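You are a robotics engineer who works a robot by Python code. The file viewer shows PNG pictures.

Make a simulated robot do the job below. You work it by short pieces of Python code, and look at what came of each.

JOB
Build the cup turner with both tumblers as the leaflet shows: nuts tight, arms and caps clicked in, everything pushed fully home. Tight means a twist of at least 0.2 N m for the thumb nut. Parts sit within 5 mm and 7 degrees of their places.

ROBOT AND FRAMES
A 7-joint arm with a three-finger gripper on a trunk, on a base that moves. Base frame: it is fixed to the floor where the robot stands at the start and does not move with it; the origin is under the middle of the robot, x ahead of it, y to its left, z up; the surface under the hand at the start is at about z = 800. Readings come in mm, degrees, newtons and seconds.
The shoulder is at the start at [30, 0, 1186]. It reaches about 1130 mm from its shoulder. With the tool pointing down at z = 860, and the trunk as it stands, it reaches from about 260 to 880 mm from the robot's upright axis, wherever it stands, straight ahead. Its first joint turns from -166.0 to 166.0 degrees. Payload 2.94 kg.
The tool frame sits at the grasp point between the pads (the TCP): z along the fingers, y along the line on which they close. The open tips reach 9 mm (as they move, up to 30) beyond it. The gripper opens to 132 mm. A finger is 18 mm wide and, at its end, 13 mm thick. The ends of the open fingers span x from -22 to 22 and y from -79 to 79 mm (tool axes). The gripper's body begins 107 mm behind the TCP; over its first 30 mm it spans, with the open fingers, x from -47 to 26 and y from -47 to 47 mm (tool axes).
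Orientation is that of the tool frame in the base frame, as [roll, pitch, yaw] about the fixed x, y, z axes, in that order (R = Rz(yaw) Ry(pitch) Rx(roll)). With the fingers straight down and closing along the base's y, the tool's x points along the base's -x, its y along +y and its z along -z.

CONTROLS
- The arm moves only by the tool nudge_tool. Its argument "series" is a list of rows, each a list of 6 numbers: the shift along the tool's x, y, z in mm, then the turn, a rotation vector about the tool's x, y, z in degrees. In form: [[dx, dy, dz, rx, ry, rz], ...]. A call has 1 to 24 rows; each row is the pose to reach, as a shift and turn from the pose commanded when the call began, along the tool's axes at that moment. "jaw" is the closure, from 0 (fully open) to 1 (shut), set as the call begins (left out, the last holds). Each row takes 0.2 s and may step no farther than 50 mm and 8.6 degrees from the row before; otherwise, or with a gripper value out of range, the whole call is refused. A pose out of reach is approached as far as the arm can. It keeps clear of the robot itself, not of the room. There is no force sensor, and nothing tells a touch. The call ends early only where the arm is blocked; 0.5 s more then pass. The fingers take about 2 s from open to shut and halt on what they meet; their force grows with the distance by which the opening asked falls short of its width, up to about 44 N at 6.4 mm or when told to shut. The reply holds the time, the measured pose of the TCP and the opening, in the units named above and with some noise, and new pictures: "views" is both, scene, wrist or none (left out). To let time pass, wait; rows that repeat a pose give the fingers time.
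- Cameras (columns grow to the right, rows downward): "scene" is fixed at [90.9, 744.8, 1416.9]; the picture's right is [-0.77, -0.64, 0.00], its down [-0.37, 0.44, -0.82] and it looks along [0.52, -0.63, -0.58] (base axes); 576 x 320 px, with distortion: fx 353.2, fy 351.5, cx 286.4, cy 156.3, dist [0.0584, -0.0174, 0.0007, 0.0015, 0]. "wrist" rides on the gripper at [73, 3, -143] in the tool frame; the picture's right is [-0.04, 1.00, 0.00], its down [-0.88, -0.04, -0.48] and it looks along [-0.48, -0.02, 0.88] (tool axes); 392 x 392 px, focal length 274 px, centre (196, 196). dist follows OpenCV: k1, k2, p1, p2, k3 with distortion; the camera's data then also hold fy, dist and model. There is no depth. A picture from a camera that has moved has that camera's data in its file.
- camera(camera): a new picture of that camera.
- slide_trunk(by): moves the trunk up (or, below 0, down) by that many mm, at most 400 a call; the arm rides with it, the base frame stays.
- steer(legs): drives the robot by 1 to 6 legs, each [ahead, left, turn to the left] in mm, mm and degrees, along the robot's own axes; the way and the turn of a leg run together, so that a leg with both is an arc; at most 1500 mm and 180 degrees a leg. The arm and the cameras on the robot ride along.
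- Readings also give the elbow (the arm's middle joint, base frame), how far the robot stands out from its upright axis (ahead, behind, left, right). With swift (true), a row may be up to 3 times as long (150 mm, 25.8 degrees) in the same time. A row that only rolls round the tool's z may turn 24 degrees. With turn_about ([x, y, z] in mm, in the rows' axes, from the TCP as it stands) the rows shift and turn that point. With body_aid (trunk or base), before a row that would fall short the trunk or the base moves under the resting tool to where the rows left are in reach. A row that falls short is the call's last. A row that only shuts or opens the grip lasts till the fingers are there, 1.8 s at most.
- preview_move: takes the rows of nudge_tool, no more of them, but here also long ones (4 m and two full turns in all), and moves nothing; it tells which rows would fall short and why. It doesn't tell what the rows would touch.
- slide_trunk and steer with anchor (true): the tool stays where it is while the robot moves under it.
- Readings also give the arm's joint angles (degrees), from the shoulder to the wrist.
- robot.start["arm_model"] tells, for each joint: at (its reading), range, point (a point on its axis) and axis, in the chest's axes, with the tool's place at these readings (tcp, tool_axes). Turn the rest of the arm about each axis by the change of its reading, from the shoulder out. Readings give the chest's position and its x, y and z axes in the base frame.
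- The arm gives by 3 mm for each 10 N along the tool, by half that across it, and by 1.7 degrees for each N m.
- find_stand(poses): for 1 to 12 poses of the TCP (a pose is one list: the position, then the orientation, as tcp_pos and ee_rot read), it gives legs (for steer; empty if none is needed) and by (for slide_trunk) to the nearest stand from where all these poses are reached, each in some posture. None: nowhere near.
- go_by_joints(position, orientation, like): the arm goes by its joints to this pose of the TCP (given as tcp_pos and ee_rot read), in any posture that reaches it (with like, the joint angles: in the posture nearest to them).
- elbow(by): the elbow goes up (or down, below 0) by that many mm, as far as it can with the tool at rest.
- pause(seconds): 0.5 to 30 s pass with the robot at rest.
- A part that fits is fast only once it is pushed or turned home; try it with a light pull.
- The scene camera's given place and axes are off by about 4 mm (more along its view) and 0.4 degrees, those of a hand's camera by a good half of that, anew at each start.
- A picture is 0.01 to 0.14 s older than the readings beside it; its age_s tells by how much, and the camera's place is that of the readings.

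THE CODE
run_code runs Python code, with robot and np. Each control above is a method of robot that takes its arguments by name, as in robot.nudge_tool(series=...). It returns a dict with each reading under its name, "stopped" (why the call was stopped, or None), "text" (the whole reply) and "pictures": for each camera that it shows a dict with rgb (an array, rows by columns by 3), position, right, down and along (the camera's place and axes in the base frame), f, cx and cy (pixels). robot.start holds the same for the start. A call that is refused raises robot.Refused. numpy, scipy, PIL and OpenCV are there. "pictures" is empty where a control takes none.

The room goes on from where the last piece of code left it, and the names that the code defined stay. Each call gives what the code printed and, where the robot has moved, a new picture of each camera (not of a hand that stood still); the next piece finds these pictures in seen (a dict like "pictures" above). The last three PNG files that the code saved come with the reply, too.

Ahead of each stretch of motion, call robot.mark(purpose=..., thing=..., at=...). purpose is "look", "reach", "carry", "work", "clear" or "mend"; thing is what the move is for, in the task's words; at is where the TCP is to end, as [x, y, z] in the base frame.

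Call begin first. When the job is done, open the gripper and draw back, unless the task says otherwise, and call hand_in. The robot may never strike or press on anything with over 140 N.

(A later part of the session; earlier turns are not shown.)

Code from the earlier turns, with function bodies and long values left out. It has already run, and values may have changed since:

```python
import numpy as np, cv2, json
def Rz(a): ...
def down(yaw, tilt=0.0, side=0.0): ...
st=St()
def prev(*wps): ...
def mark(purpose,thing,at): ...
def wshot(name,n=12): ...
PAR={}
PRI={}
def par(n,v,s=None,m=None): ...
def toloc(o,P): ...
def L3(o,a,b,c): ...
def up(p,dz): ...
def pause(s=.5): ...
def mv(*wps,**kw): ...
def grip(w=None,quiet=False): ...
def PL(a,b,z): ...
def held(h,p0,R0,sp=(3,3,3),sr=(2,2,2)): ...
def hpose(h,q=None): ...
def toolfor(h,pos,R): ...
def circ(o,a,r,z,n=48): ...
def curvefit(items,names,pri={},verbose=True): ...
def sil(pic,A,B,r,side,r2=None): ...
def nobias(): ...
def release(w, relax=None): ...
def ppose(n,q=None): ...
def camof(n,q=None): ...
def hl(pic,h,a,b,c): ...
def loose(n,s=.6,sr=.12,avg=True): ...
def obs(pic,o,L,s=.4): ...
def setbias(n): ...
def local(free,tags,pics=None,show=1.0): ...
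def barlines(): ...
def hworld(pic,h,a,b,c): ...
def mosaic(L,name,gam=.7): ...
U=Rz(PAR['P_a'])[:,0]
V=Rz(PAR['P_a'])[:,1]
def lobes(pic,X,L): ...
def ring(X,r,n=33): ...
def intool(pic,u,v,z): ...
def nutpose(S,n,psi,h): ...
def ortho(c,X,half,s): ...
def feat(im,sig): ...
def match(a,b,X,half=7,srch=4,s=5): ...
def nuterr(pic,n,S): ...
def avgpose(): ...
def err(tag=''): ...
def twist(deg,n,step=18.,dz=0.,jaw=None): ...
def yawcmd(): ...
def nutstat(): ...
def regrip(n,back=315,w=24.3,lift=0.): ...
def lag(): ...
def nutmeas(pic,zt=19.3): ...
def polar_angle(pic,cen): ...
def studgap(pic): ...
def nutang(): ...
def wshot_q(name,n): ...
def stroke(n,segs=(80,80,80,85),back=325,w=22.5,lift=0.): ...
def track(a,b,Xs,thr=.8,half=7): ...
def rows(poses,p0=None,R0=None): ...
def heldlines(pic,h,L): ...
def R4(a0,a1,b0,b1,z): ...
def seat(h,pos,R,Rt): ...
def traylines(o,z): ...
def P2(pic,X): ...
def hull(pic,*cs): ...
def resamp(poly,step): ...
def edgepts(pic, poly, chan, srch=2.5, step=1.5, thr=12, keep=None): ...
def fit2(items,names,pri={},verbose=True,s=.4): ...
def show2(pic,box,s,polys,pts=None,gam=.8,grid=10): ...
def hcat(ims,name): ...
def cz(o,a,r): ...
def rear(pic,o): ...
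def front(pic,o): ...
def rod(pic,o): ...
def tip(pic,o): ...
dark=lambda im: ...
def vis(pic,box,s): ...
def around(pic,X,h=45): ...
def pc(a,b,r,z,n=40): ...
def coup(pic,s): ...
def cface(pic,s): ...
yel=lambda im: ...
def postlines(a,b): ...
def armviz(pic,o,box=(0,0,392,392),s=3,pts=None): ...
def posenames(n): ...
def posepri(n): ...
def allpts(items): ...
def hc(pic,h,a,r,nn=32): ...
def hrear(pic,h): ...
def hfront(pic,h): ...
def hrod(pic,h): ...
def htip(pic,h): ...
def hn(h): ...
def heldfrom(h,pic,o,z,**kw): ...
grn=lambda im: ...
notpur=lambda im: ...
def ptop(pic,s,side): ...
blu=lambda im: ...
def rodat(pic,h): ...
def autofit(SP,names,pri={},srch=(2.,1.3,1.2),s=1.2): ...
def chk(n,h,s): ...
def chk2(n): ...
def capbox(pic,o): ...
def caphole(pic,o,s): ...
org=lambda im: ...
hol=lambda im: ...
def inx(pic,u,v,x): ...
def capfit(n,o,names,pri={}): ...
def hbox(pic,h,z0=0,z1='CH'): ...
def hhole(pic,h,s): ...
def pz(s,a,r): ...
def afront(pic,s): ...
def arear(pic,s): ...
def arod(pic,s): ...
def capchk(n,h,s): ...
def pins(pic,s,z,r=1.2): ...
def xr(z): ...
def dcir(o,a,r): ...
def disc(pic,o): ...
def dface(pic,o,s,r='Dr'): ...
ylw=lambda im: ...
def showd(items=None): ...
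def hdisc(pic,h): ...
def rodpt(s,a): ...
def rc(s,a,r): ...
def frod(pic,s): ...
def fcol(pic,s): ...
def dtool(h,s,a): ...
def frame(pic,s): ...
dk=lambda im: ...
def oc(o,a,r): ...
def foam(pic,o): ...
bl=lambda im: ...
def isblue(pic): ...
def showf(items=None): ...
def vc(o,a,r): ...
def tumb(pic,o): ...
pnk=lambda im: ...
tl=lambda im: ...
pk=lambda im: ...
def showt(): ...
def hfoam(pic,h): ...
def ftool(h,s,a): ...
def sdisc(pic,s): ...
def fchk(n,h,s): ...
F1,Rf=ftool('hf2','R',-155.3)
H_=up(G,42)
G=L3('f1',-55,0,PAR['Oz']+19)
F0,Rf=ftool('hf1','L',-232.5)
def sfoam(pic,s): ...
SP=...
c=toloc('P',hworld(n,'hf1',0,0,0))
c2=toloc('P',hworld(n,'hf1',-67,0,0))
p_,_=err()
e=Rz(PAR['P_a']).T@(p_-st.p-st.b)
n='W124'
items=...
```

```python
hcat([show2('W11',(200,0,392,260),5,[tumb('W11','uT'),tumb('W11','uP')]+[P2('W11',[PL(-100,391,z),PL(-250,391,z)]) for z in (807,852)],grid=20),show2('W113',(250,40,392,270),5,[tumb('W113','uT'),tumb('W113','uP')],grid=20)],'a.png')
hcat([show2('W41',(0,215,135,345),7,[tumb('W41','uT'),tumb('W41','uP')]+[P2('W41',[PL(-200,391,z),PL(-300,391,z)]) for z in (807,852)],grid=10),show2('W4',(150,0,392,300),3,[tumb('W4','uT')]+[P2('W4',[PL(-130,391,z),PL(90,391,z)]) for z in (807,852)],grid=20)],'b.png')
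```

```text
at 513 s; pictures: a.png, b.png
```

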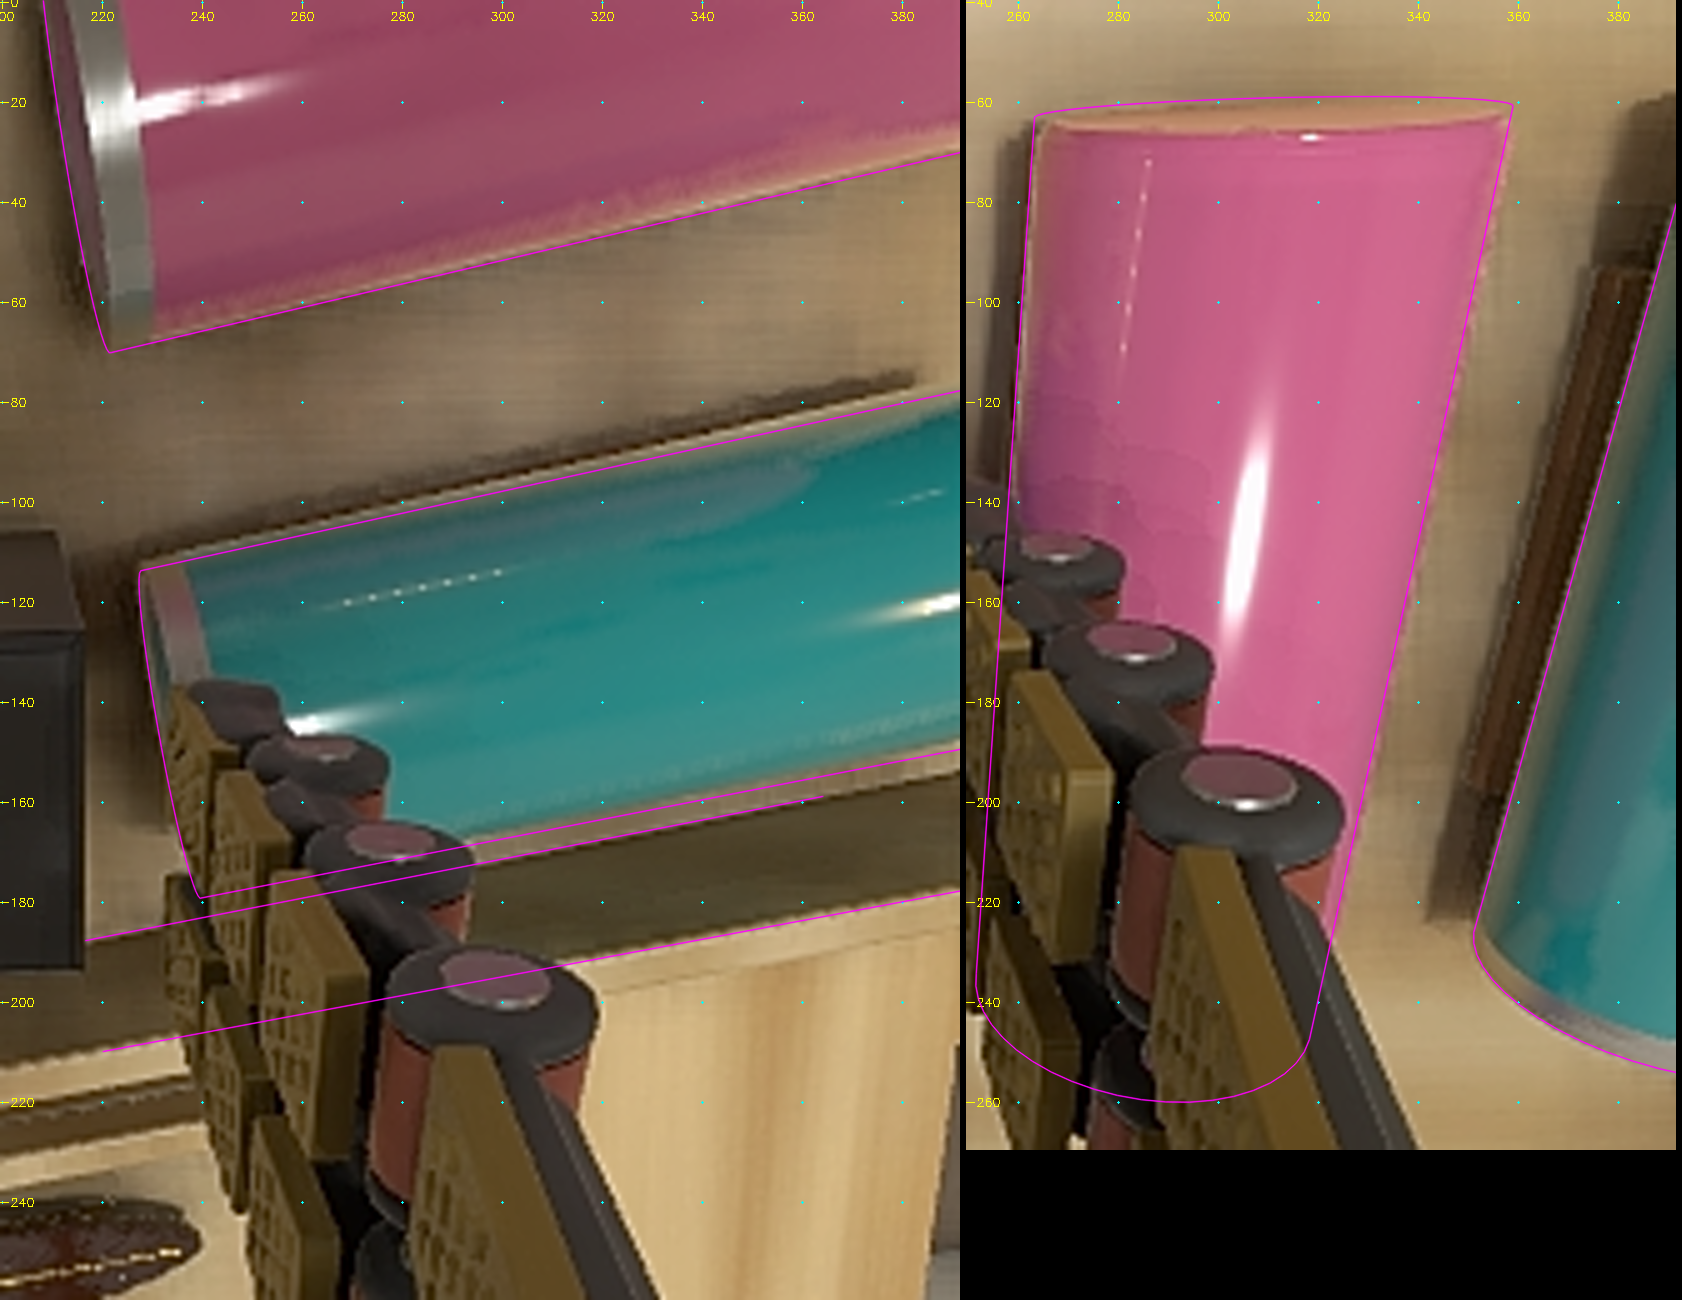

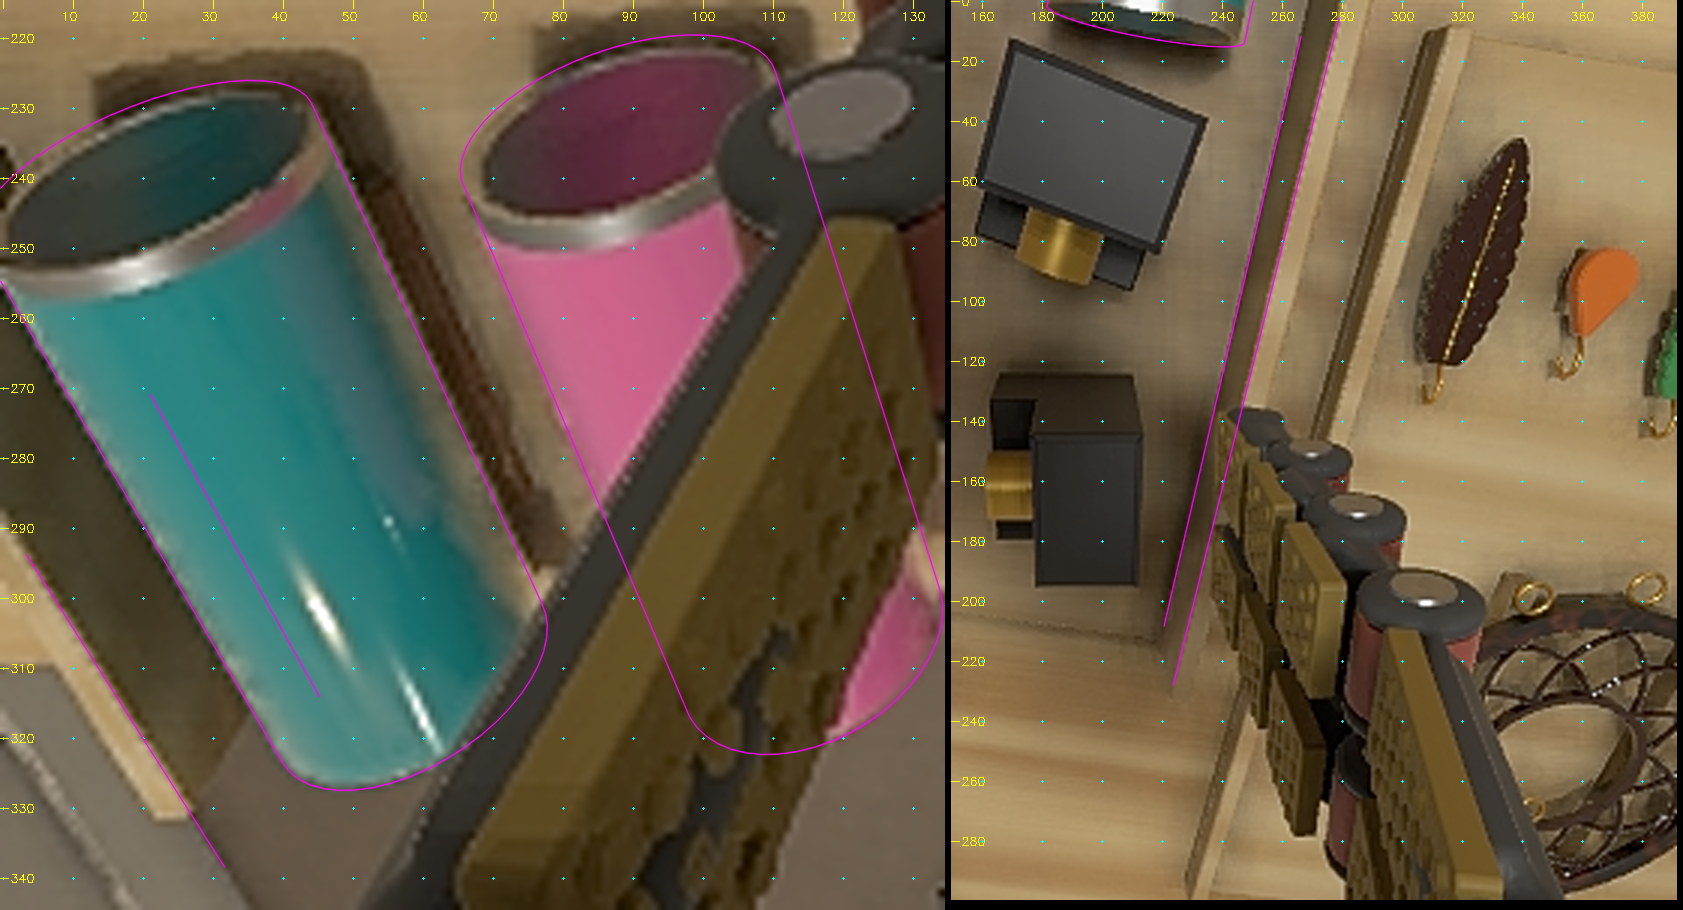

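```python
PAR.update(VL=140,Vr=28.3,Vr2=28.3,Vz=834.7); p1=PL(-122.8,250,0); PAR['uP_x'],PAR['uP_y']=p1[:2]; p2=PL(-122.8,341,0); PAR['uT_x'],PAR['uT_y']=p2[:2]
F1,Rf=ftool('hf1','L',-155.)
mark('clear','left foam',up(F1,55))
mv((F1,Rf),v=4,quiet=True); grip(66,quiet=True)
Ru=down(PAR['uP_a']); G=L3('uP',-75,0,PAR['Vz']+18)
mark('reach','pink tumbler',G)
st.b=np.array([0,-1.3,.6]); st.bR=np.eye(3)
H_=up(G,46)
mv((up(F1,60),Ru),(up(G,85),Ru),(H_,Ru),v=30,blend=22,vend=3,acc=5); pause(); err()
n='W125'; wshot(n); loose(n)
hcat([show2(n,(0,0,392,392),4,[tumb(n,'uP'),tumb(n,'uT'),P2(n,[PL(-100,391,852),PL(-290,391,852)])],grid=20)],'a.png')
```

```text
t 518.4 tcp [472.1 378.7 898.6] err [ 0.2 -3.5  0.5] rot err [0.02, -0.1, 0.0] open 65.5 J [-40.6, 24.0, 31.8, 88.3, 0.0, 35.5, 30.4] 
 at [471.7 379.4 899.3] defl(u,v,z) [-0.4, -1.5, 0.6] rot [0.07, -0.07, -0.0] open 65.5 J7 30.4
W125 settled [471.5 379.9 900.1] err [-0.4 -2.3  2. ] [0.03, -0.06, -0.01]
at 519 s; pictures: scene, wrist, a.png
```

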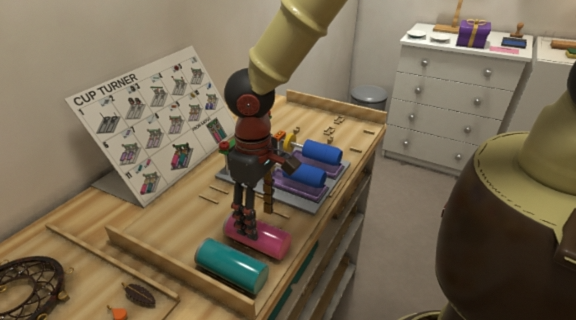

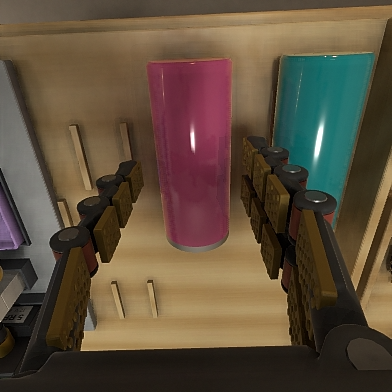

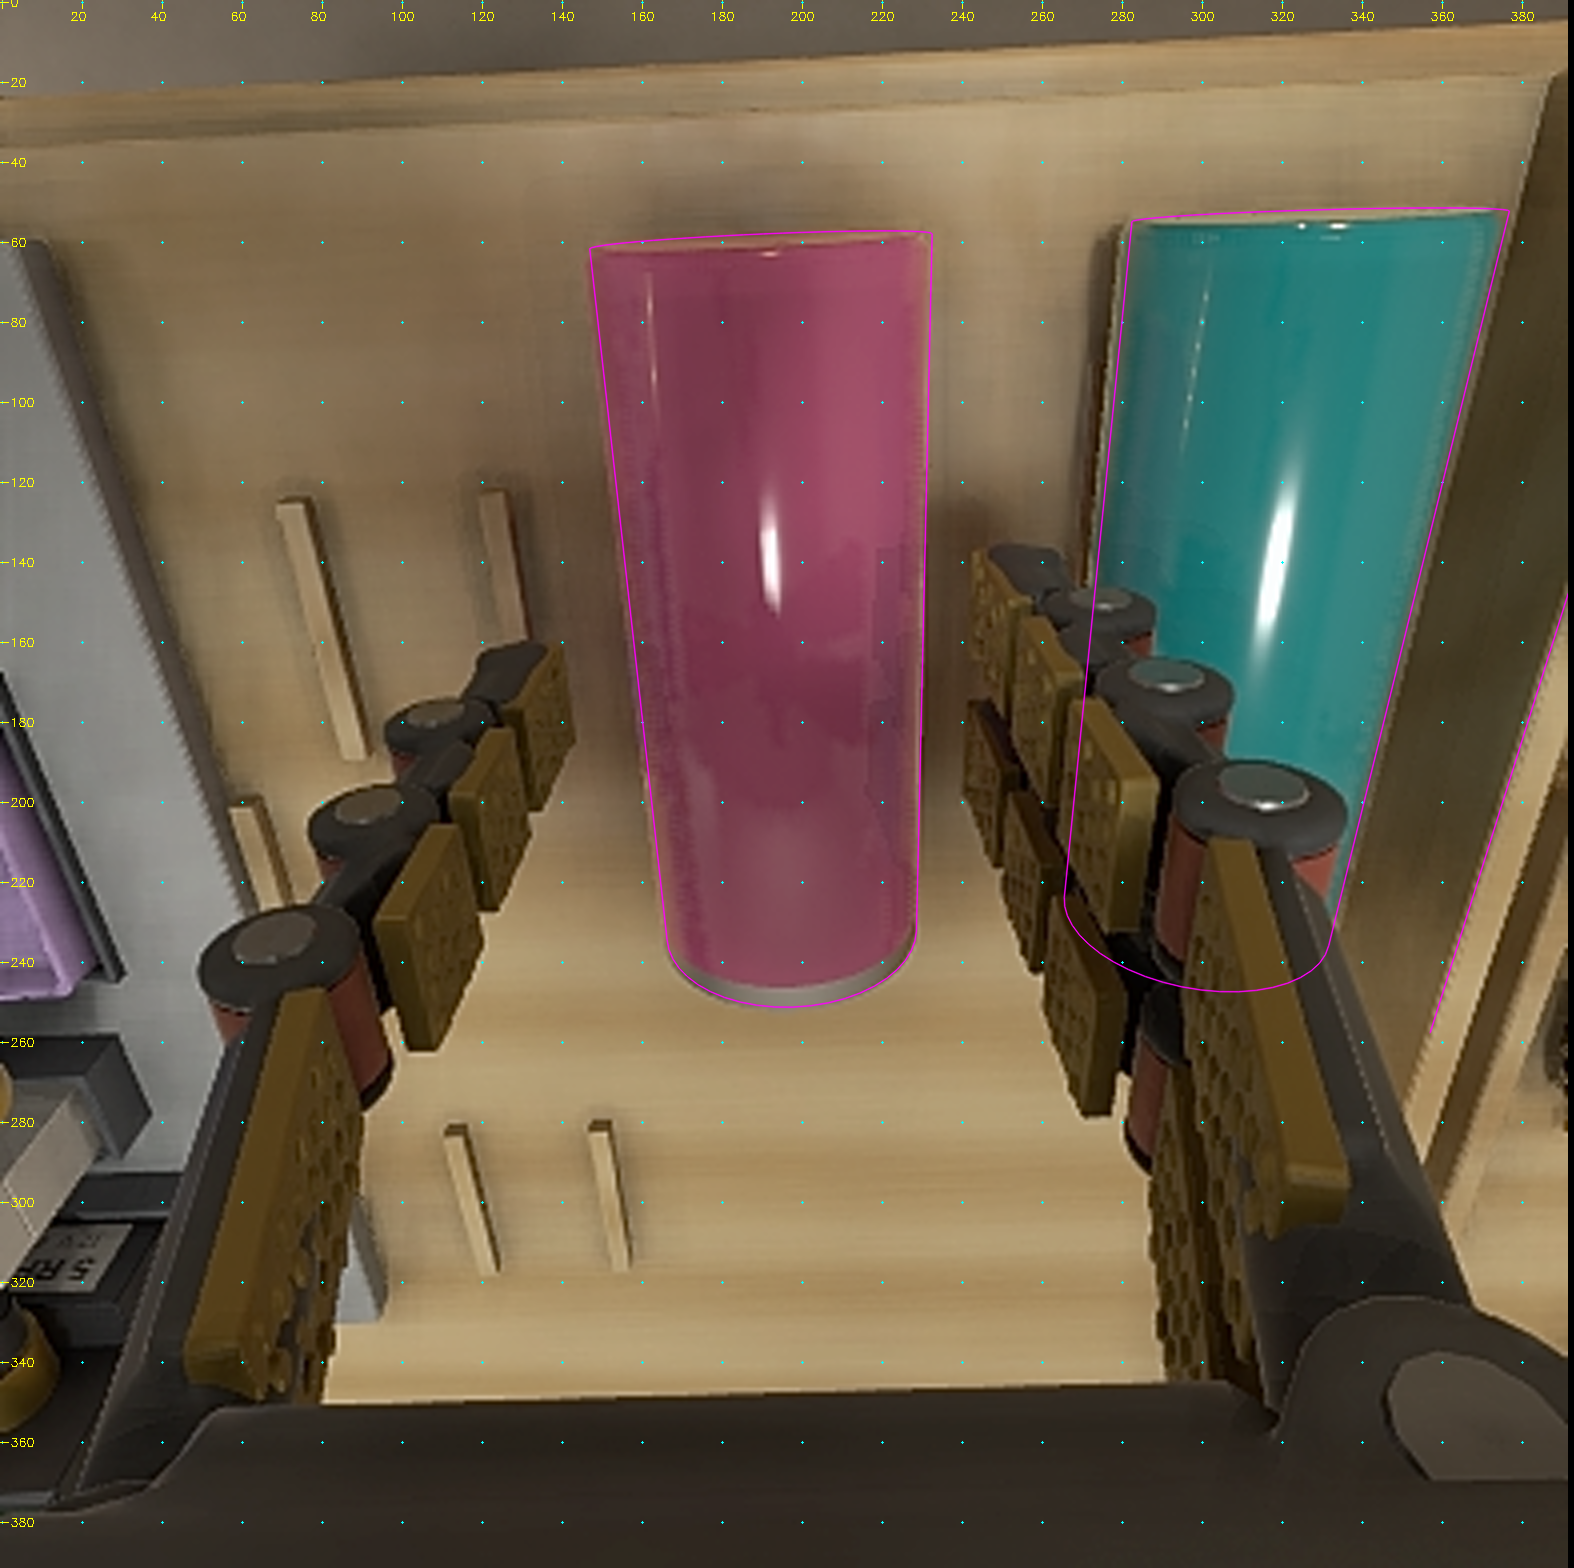

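```python
setbias('W125'); st.b=st.b+np.array([0,0,-.5]); print(toloc('uP',ppose('W125')[0]))
mv((G,Ru),v=9,vend=2,acc=3); pause(); p_,_=err()
assert np.linalg.norm(p_-G)<3
n='W126'; wshot(n); loose(n)
grip(); pause(); err()
n='W127'; wshot(n); loose(n)
heldfrom('huP','W126','uP',PAR['Vz'],sp=(.8,1.5,.6),sr=(.1,.4,.8)); print(hpose('huP')[0]); PAR['huP_ty']=-.2
def htumb(pic,h): return hull(pic,hc(pic,h,0,'Vr',48),hc(pic,h,'-VL','Vr2',48))
hcat([show2('W126',(120,30,270,310),5,[tumb('W126','uP')]),show2(n,(120,30,270,310),5,[htumb(n,'huP')])],'a.png')
```

```text
bias [-0.1 -2.8  1.2] [0.07, -0.07, -0.0]
[-75.4  -1.5 899.3]
 t 520.7 tcp [472.  382.5 853.2] err [-0.  -1.2  1.2] rot err [-0.04, 0.01, -0.1] open 65.5 J [-40.8, 28.3, 33.3, 86.1, 0.0, 32.1, 30.6] 
 at [472.3 382.2 853.5] defl(u,v,z) [0.7, 1.2, 0.8] rot [-0.13, 0.1, -0.06] open 65.5 J7 30.6
W126 settled [472.7 381.8 853.6] err [ 0.6 -2.   1.7] [-0.07, 0.04, -0.03]
 t 522.6 tcp [472.2 383.  853.2] err [ 0.2 -0.7  1.2] rot err [-0.37, 0.15, -0.1] open 55.9 J [-40.8, 28.5, 33.2, 85.9, -0.2, 32.4, 30.8] 
 at [472.9 383.5 853.5] defl(u,v,z) [1.4, 2.4, 0.8] rot [-0.35, 0.19, -0.07] open 55.9 J7 30.8
W127 settled [473.5 384.  853.8] err [1.5 0.2 1.8] [-0.18, 0.09, -0.04]
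[-74.4  -1.1  18.6]
at 523 s; pictures: scene, wrist, a.png
```

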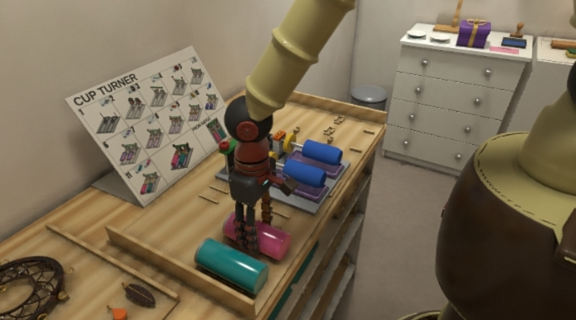

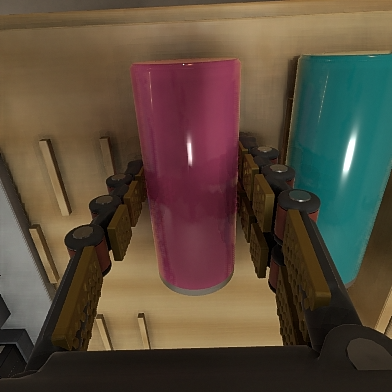

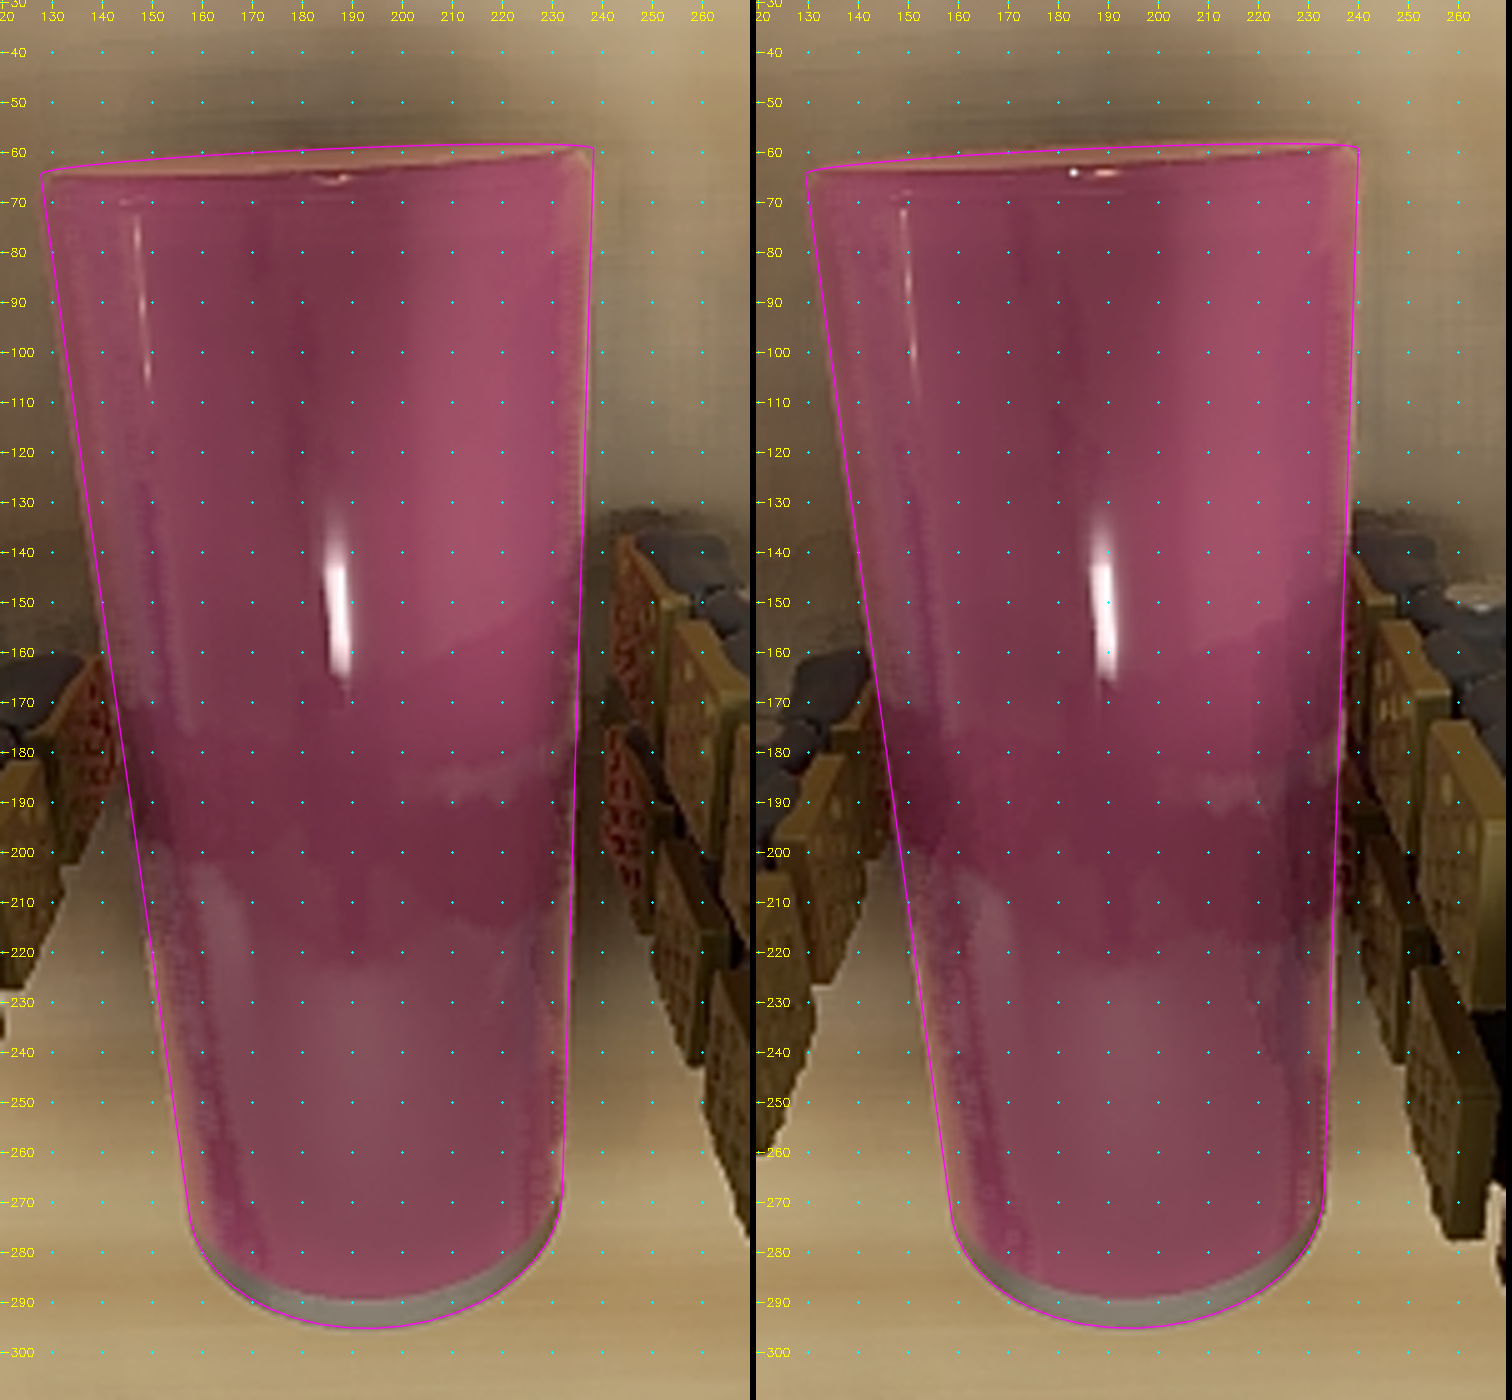

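```python
PAR['huP_tx']=-74.2
print(st.last['text'])
def utool(h,s,a,dz=0): return toolfor(h,PL(a,PAR['Yb'+s],871.4+dz),Rz(PAR['P_a']))
PAR['YbL']=51.6; PAR['YaL']=-156.
for s in 'LR':
    T,R_=utool('huP',s,-280); print(T,PL(-420,PAR['Yb'+s],871),np.hypot(*PL(-420,PAR['Yb'+s],871)[:2]))
    prev((up(st.p,45),st.R),(T,R_),utool('huP',s,-116))
```

```text
time: 523.1
tcp_pos: [472.2, 383.0, 853.2]
ee_rot: [-179.6, -0.3, -169.8]
opening: 55.9
joint angles: [-40.8, 28.5, 33.2, 85.9, -0.2, 32.4, 30.8]
elbow: [274.0, 210.9, 1452.3]
trunk travel left (down, up): [-250.0, 290.0]
robot x, y, heading: [-0.2, -3.0, 0.0]
stands out: [540.0, 270.0, 449.0, 270.0]
chest position: [4.4, 5.7, 1185.0]
chest axes: [[1.0, 0.0, -0.0041], [0.0, 1.0, -0.004], [0.0041, 0.004, 1.0]]
[353.7 157.8 890.2] [289.  145.7 871. ] 323.65961345402343
every row is in reach
[372.4  55.6 890.2] [307.7  43.4 871. ] 310.78391570075206
every row is in reach
at 523 s; pictures: scene, wrist
```

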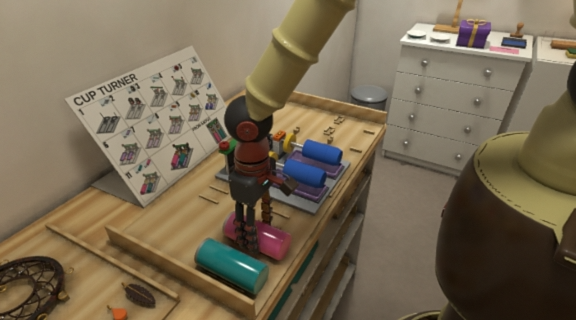

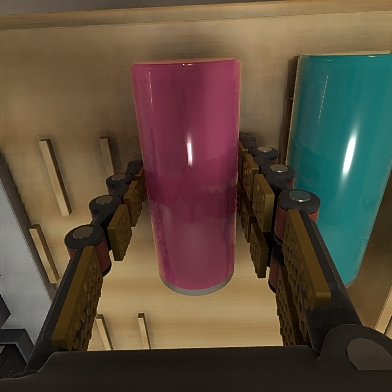

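```python
U0,Ru=utool('huP','L',-266)
mark('carry','pink tumbler',utool('huP','L',-117)[0])
G=st.p+st.b
mv((up(G,46),Ru),(seat('huP',PL(-277,150,879),None,Ru),Ru),(seat('huP',PL(-277,51.6,871.4),None,Ru),Ru),(U0,Ru),v=28,blend=22,vend=3,acc=5); pause(); err()
n='W128'; wshot(n); loose(n)
SP=[(n,lambda:sfoam(n,'L'),bl,lambda u,v:300<v<345),(n,lambda:sfoam(n,'R'),bl,lambda u,v:u<95 and v<330)]
items=autofit(SP,posenames(n),posepri(n),s=1.4,srch=(3,2,1.2))
print('rim',toloc('P',hworld(n,'huP',0,0,0)),'bottom',toloc('P',hworld(n,'huP',-140,0,0)))
hcat([show2(n,(0,30,392,360),4,[htumb(n,'huP'),sfoam(n,'R'),sfoam(n,'L')],allpts(items),grid=20)],'a.png')
```

```text
t 527.0 tcp [366.9 160.7 890.9] err [-0.7 -2.5  1.5] rot err [-0.15, 0.07, -0.11] open 55.9 J [-25.6, 3.1, 42.3, 116.2, -0.5, 18.5, 15.9] 
 at [367.2 161.4 890.6] defl(u,v,z) [-0.1, 1.1, 0.5] rot [-0.14, 0.06, -0.14] open 55.9 J7 15.8
W128 settled [367.3 162.  890.4] err [-0.3 -1.2  0.9] [-0.01, -0.0, -0.17]
W128.x=1.12±0.36; W128.y=-0.49±0.29; W128.z=-0.05±0.41; W128.rx=0.04±0.18; W128.ry=-0.00±0.11; W128.rz=0.03±0.11 | med px 0.3 n 124
rim [-264.9   52.4  871.4] bottom [-404.9   52.8  871.6]
at 527 s; pictures: scene, wrist, a.png
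```

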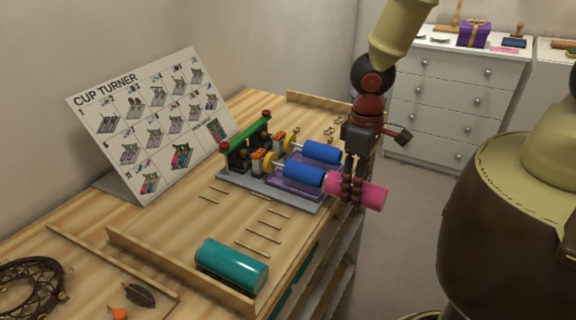

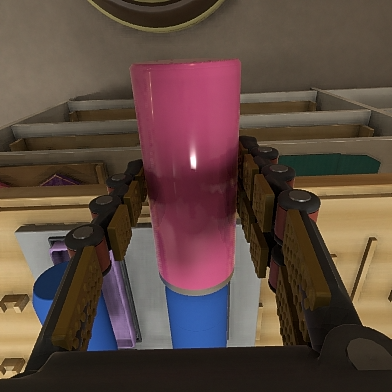

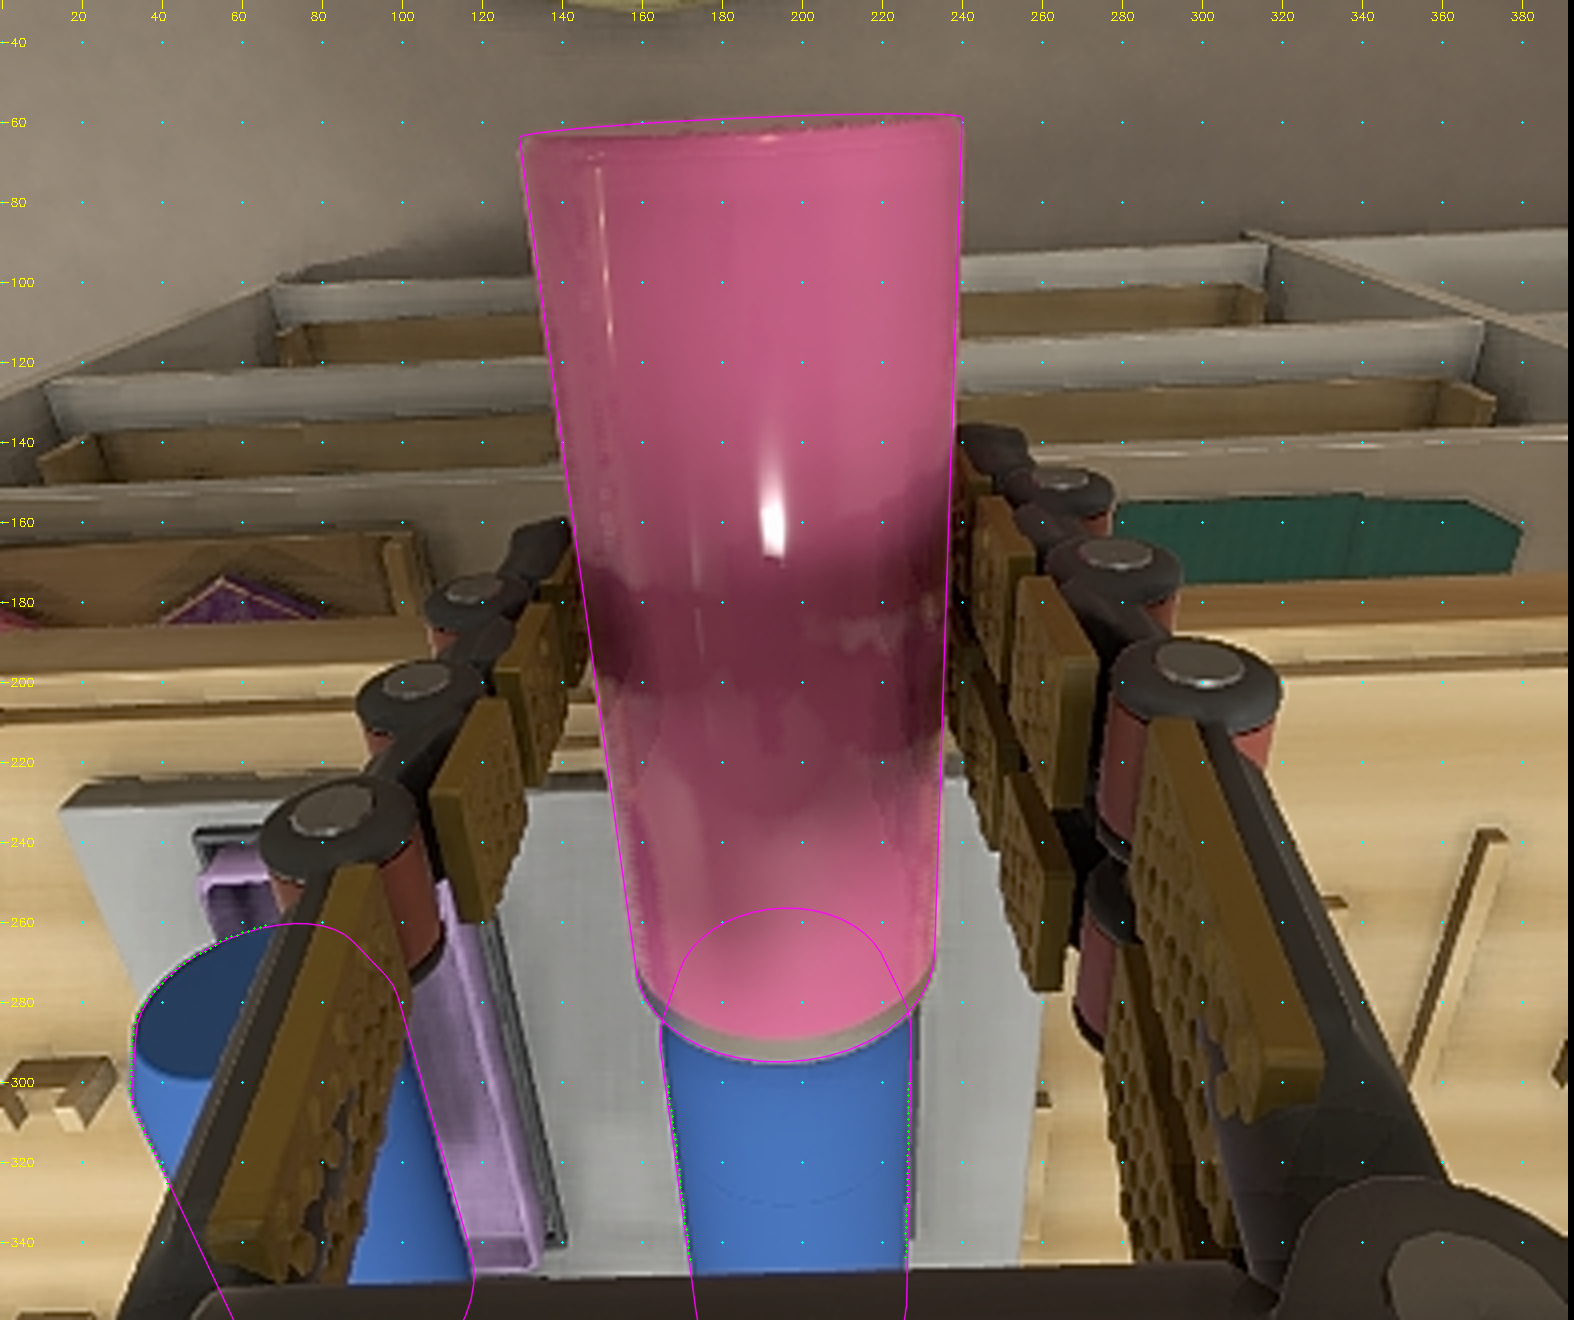

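```python
setbias('W128'); st.b=st.b-.7*V
mark('work','pink tumbler over its foam',utool('huP','L',-117)[0])
mv(utool('huP','L',-228),v=4,vend=3); p_,_=err()
e=Rz(PAR['P_a']).T@(p_-st.p-st.b); assert e[0]>-4.5
st.b=st.b+V*e[1]*.6+np.array([0,0,e[2]*.5])
mv(utool('huP','L',-128),v=8,vend=3,acc=2); pause(); err()
n='W129'; wshot(n); loose(n)
def uchk(n,h,s,box=(0,30,392,360),sc=3):
    o={'L':'R','R':'L'}[s]
    items=autofit([(n,lambda:sdisc(n,s),ylw,lambda u,v:v>297)]+([(n,lambda:sfoam(n,o),bl,lambda u,v:v<190 and u<95)] if s=='L' else []),posenames(n),posepri(n),srch=(3,2,1.2))
    print('rim',toloc('P',hworld(n,h,0,0,0)),'bottom',toloc('P',hworld(n,h,-140,0,0)))
    return show2(n,box,sc,[htumb(n,h),sdisc(n,s),sfoam(n,o)],allpts(items),grid=20)
hcat([uchk(n,'huP','L')],'a.png')
```

```text
bias [ 0.8 -1.6  0.9] [0.04, -0.0, -0.14]
 t 529.9 tcp [404.1 168.  891.6] err [ 0.2 -1.5  2.3] rot err [-0.16, 0.04, -0.25] open 55.9 J [-24.2, 6.5, 40.9, 111.4, -0.4, 21.0, 14.3] 
 at [404.4 168.3 891.1] defl(u,v,z) [-0.3, 1.2, 0.9] rot [-0.19, 0.02, -0.12] open 55.9 J7 14.3
 t 533.1 tcp [503.5 184.  890.1] err [ 1.1 -2.8  1.3] rot err [-0.18, 0.14, -0.35] open 55.9 J [-21.3, 16.6, 36.6, 98.0, -0.3, 28.6, 11.4] 
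 at [503.1 185.1 890.3] defl(u,v,z) [-0.1, -0.1, 0.1] rot [-0.13, -0.01, -0.09] open 55.9 J7 11.4
W129 settled [503.  186.1 890.6] err [ 0.5 -0.7  1.8] [-0.02, -0.07, -0.22]
W129.x=0.06±0.22; W129.y=-1.44±0.18; W129.z=-1.26±0.24; W129.rx=-0.05±0.12; W129.ry=0.11±0.13; W129.rz=-0.07±0.09 | med px 0.29 n 155
rim [-128.3   50.9  870.5] bottom [-268.3   51.3  870.7]
at 534 s; pictures: scene, wrist, a.png
```

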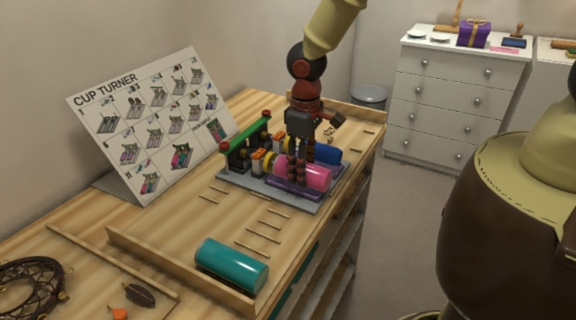

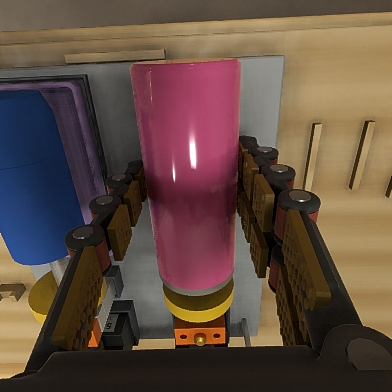

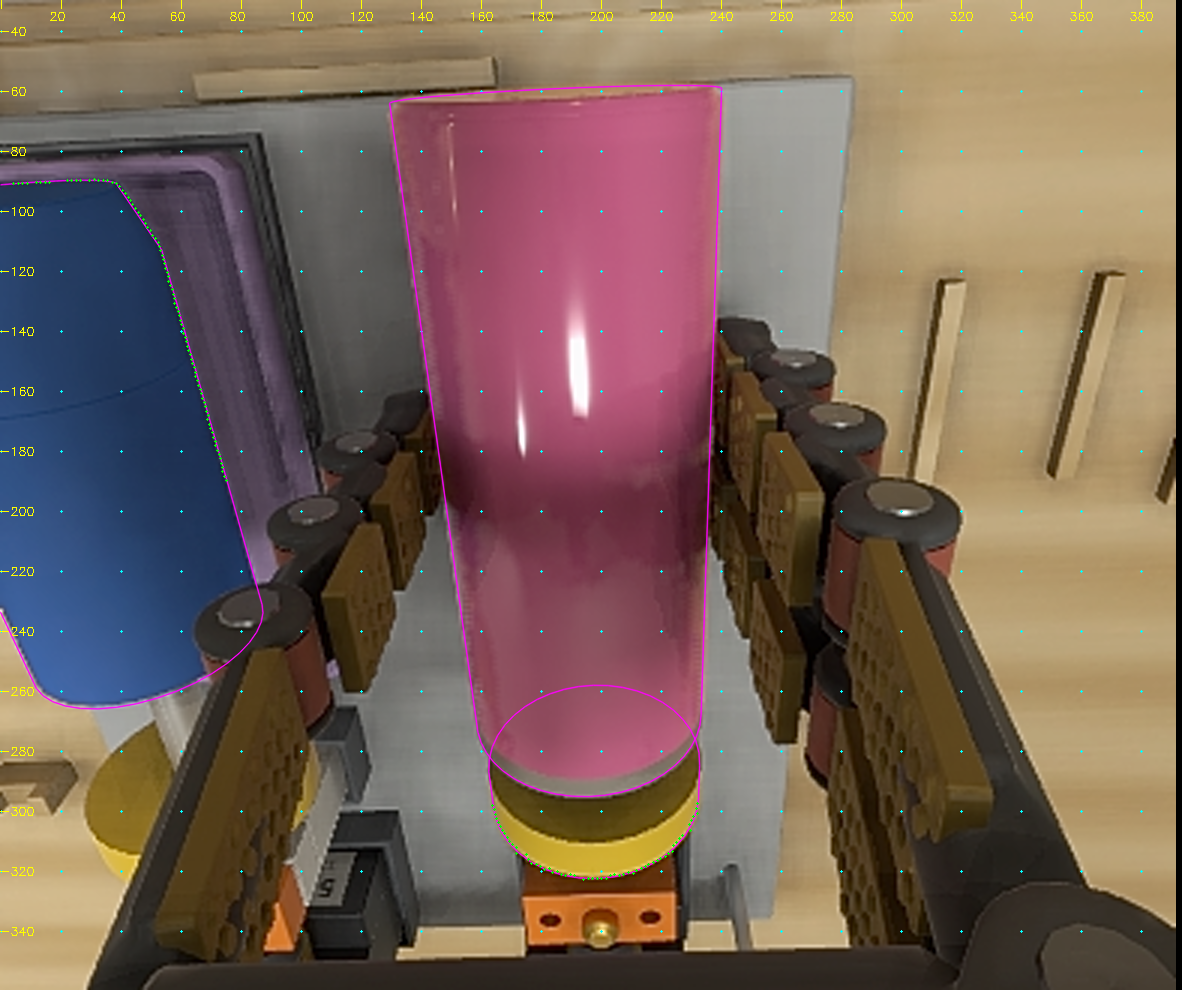

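```python
mv(utool('huP','L',-115.5),v=2.5,vend=2); pause(); err()
n='W130'; wshot(n); loose(n); hcat([uchk(n,'huP','L')],'a.png')
```

```text
t 535.1 tcp [511.2 185.9 890. ] err [-3.5 -3.1  1.2] rot err [-0.12, 0.36, -0.25] open 55.9 J [-21.1, 17.9, 36.1, 96.5, -0.2, 29.7, 11.1] 
 at [511.1 186.4 889.1] defl(u,v,z) [-4.5, -0.2, -1.1] rot [-0.2, 0.43, -0.09] open 55.9 J7 11.0
W130 settled [511.  187.1 888.4] err [-3.7 -2.  -0.4] [-0.18, 0.39, -0.21]
W130.x=0.35±0.24; W130.y=-0.85±0.18; W130.z=0.44±0.24; W130.rx=0.05±0.12; W130.ry=0.06±0.12; W130.rz=-0.04±0.09 | med px 0.26 n 146
rim [-120.    51.   869.5] bottom [-260.    51.3  870.6]
at 536 s; pictures: scene, wrist, a.png
```

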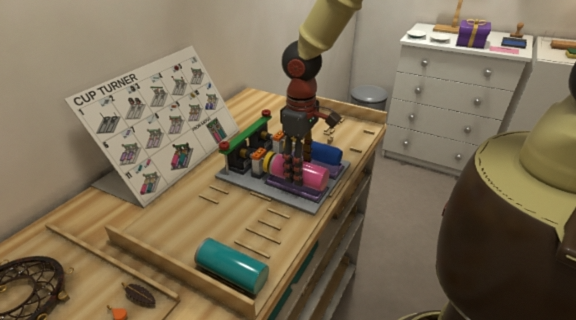

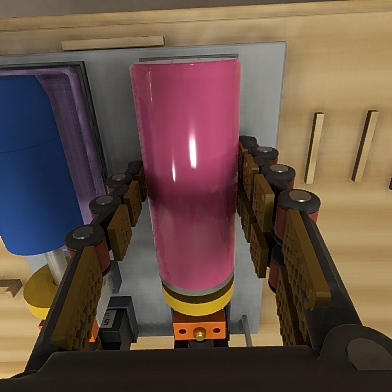

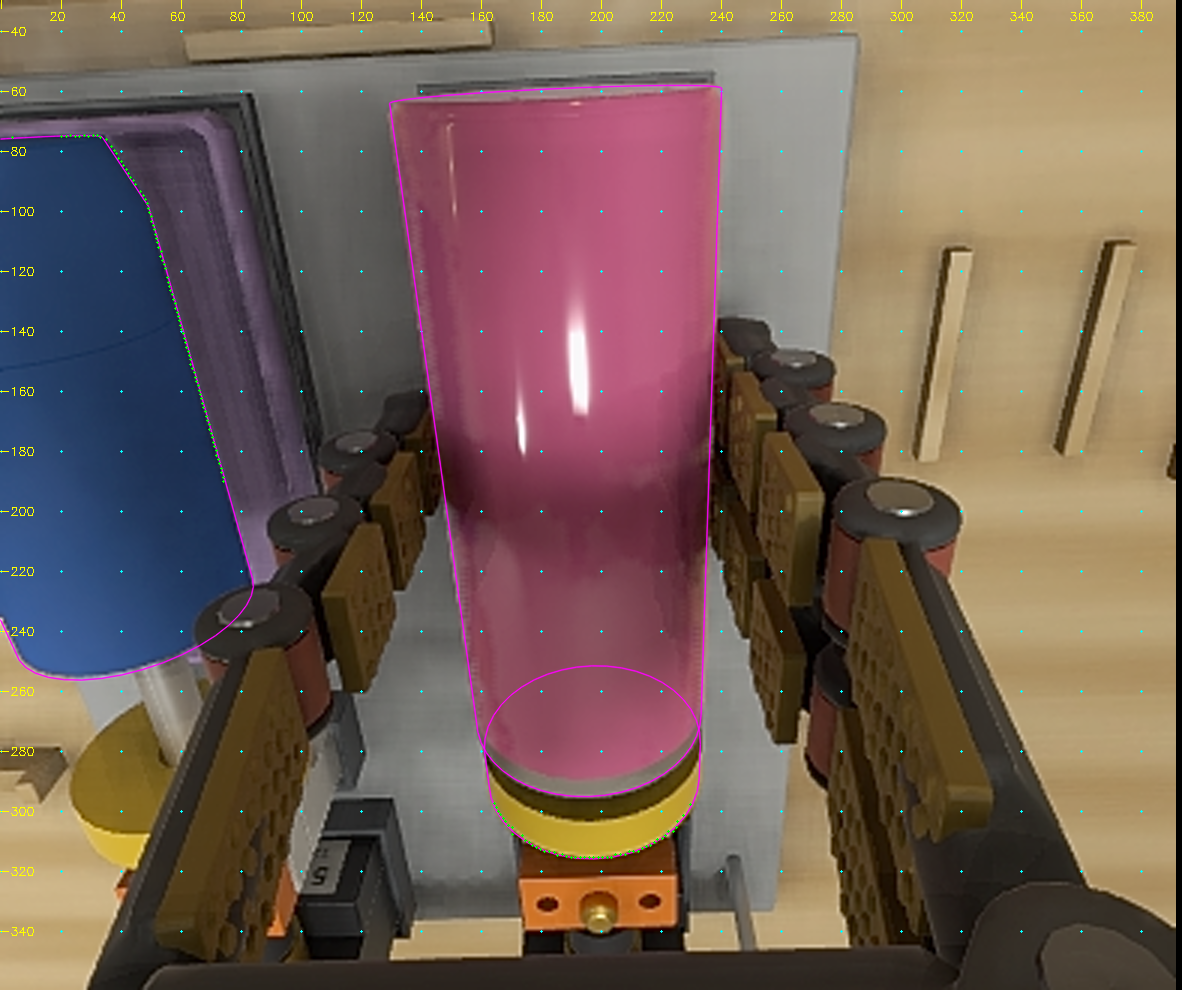

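```python
U1,Ru=utool('huP','L',-119.2)
mark('clear','pink tumbler',up(U1,58))
mv((U1,Ru),v=4,quiet=True); grip(65,quiet=True)
p2=PL(-122.8,340.4,0); PAR['uT_x'],PAR['uT_y']=p2[:2]
Rs=down(PAR['uT_a'],0,9); G=L3('uT',-75,0,PAR['Vz'])-18*Rs[:,2]
mark('reach','teal tumbler',G)
st.b=np.array([0,-2.,.9]); st.bR=np.eye(3)
H_=G-48*Rs[:,2]
mv((up(U1,62),Ru),(G-92*Rs[:,2],Rs),(H_,Rs),v=30,blend=22,vend=3,acc=5); pause(); err()
n='W131'; wshot(n); loose(n)
print(toloc('uT',ppose(n)[0]+ppose(n)[1][:,2]*66))
hcat([show2(n,(0,0,392,392),4,[tumb(n,'uT'),P2(n,[PL(-100,391,852),PL(-290,391,852)])],grid=20)],'a.png')
```

```text
t 540.8 tcp [458.9 461.2 900.7] err [ 1.4 -0.5  1.7] rot err [-0.16, -0.23, -0.2] open 65.0 J [-43.9, 26.6, 31.8, 83.9, 13.5, 33.0, 22.6] 
 at [458.8 461.  899.9] defl(u,v,z) [1.5, 1.1, -0.0] rot [-0.1, -0.18, -0.1] open 65.0 J7 22.6
W131 settled [458.5 461.  898.9] err [ 1.1 -0.7 -0.1] [-0.05, -0.03, -0.0]
[-73.3   1.  834.7]
at 541 s; pictures: scene, wrist, a.png
```

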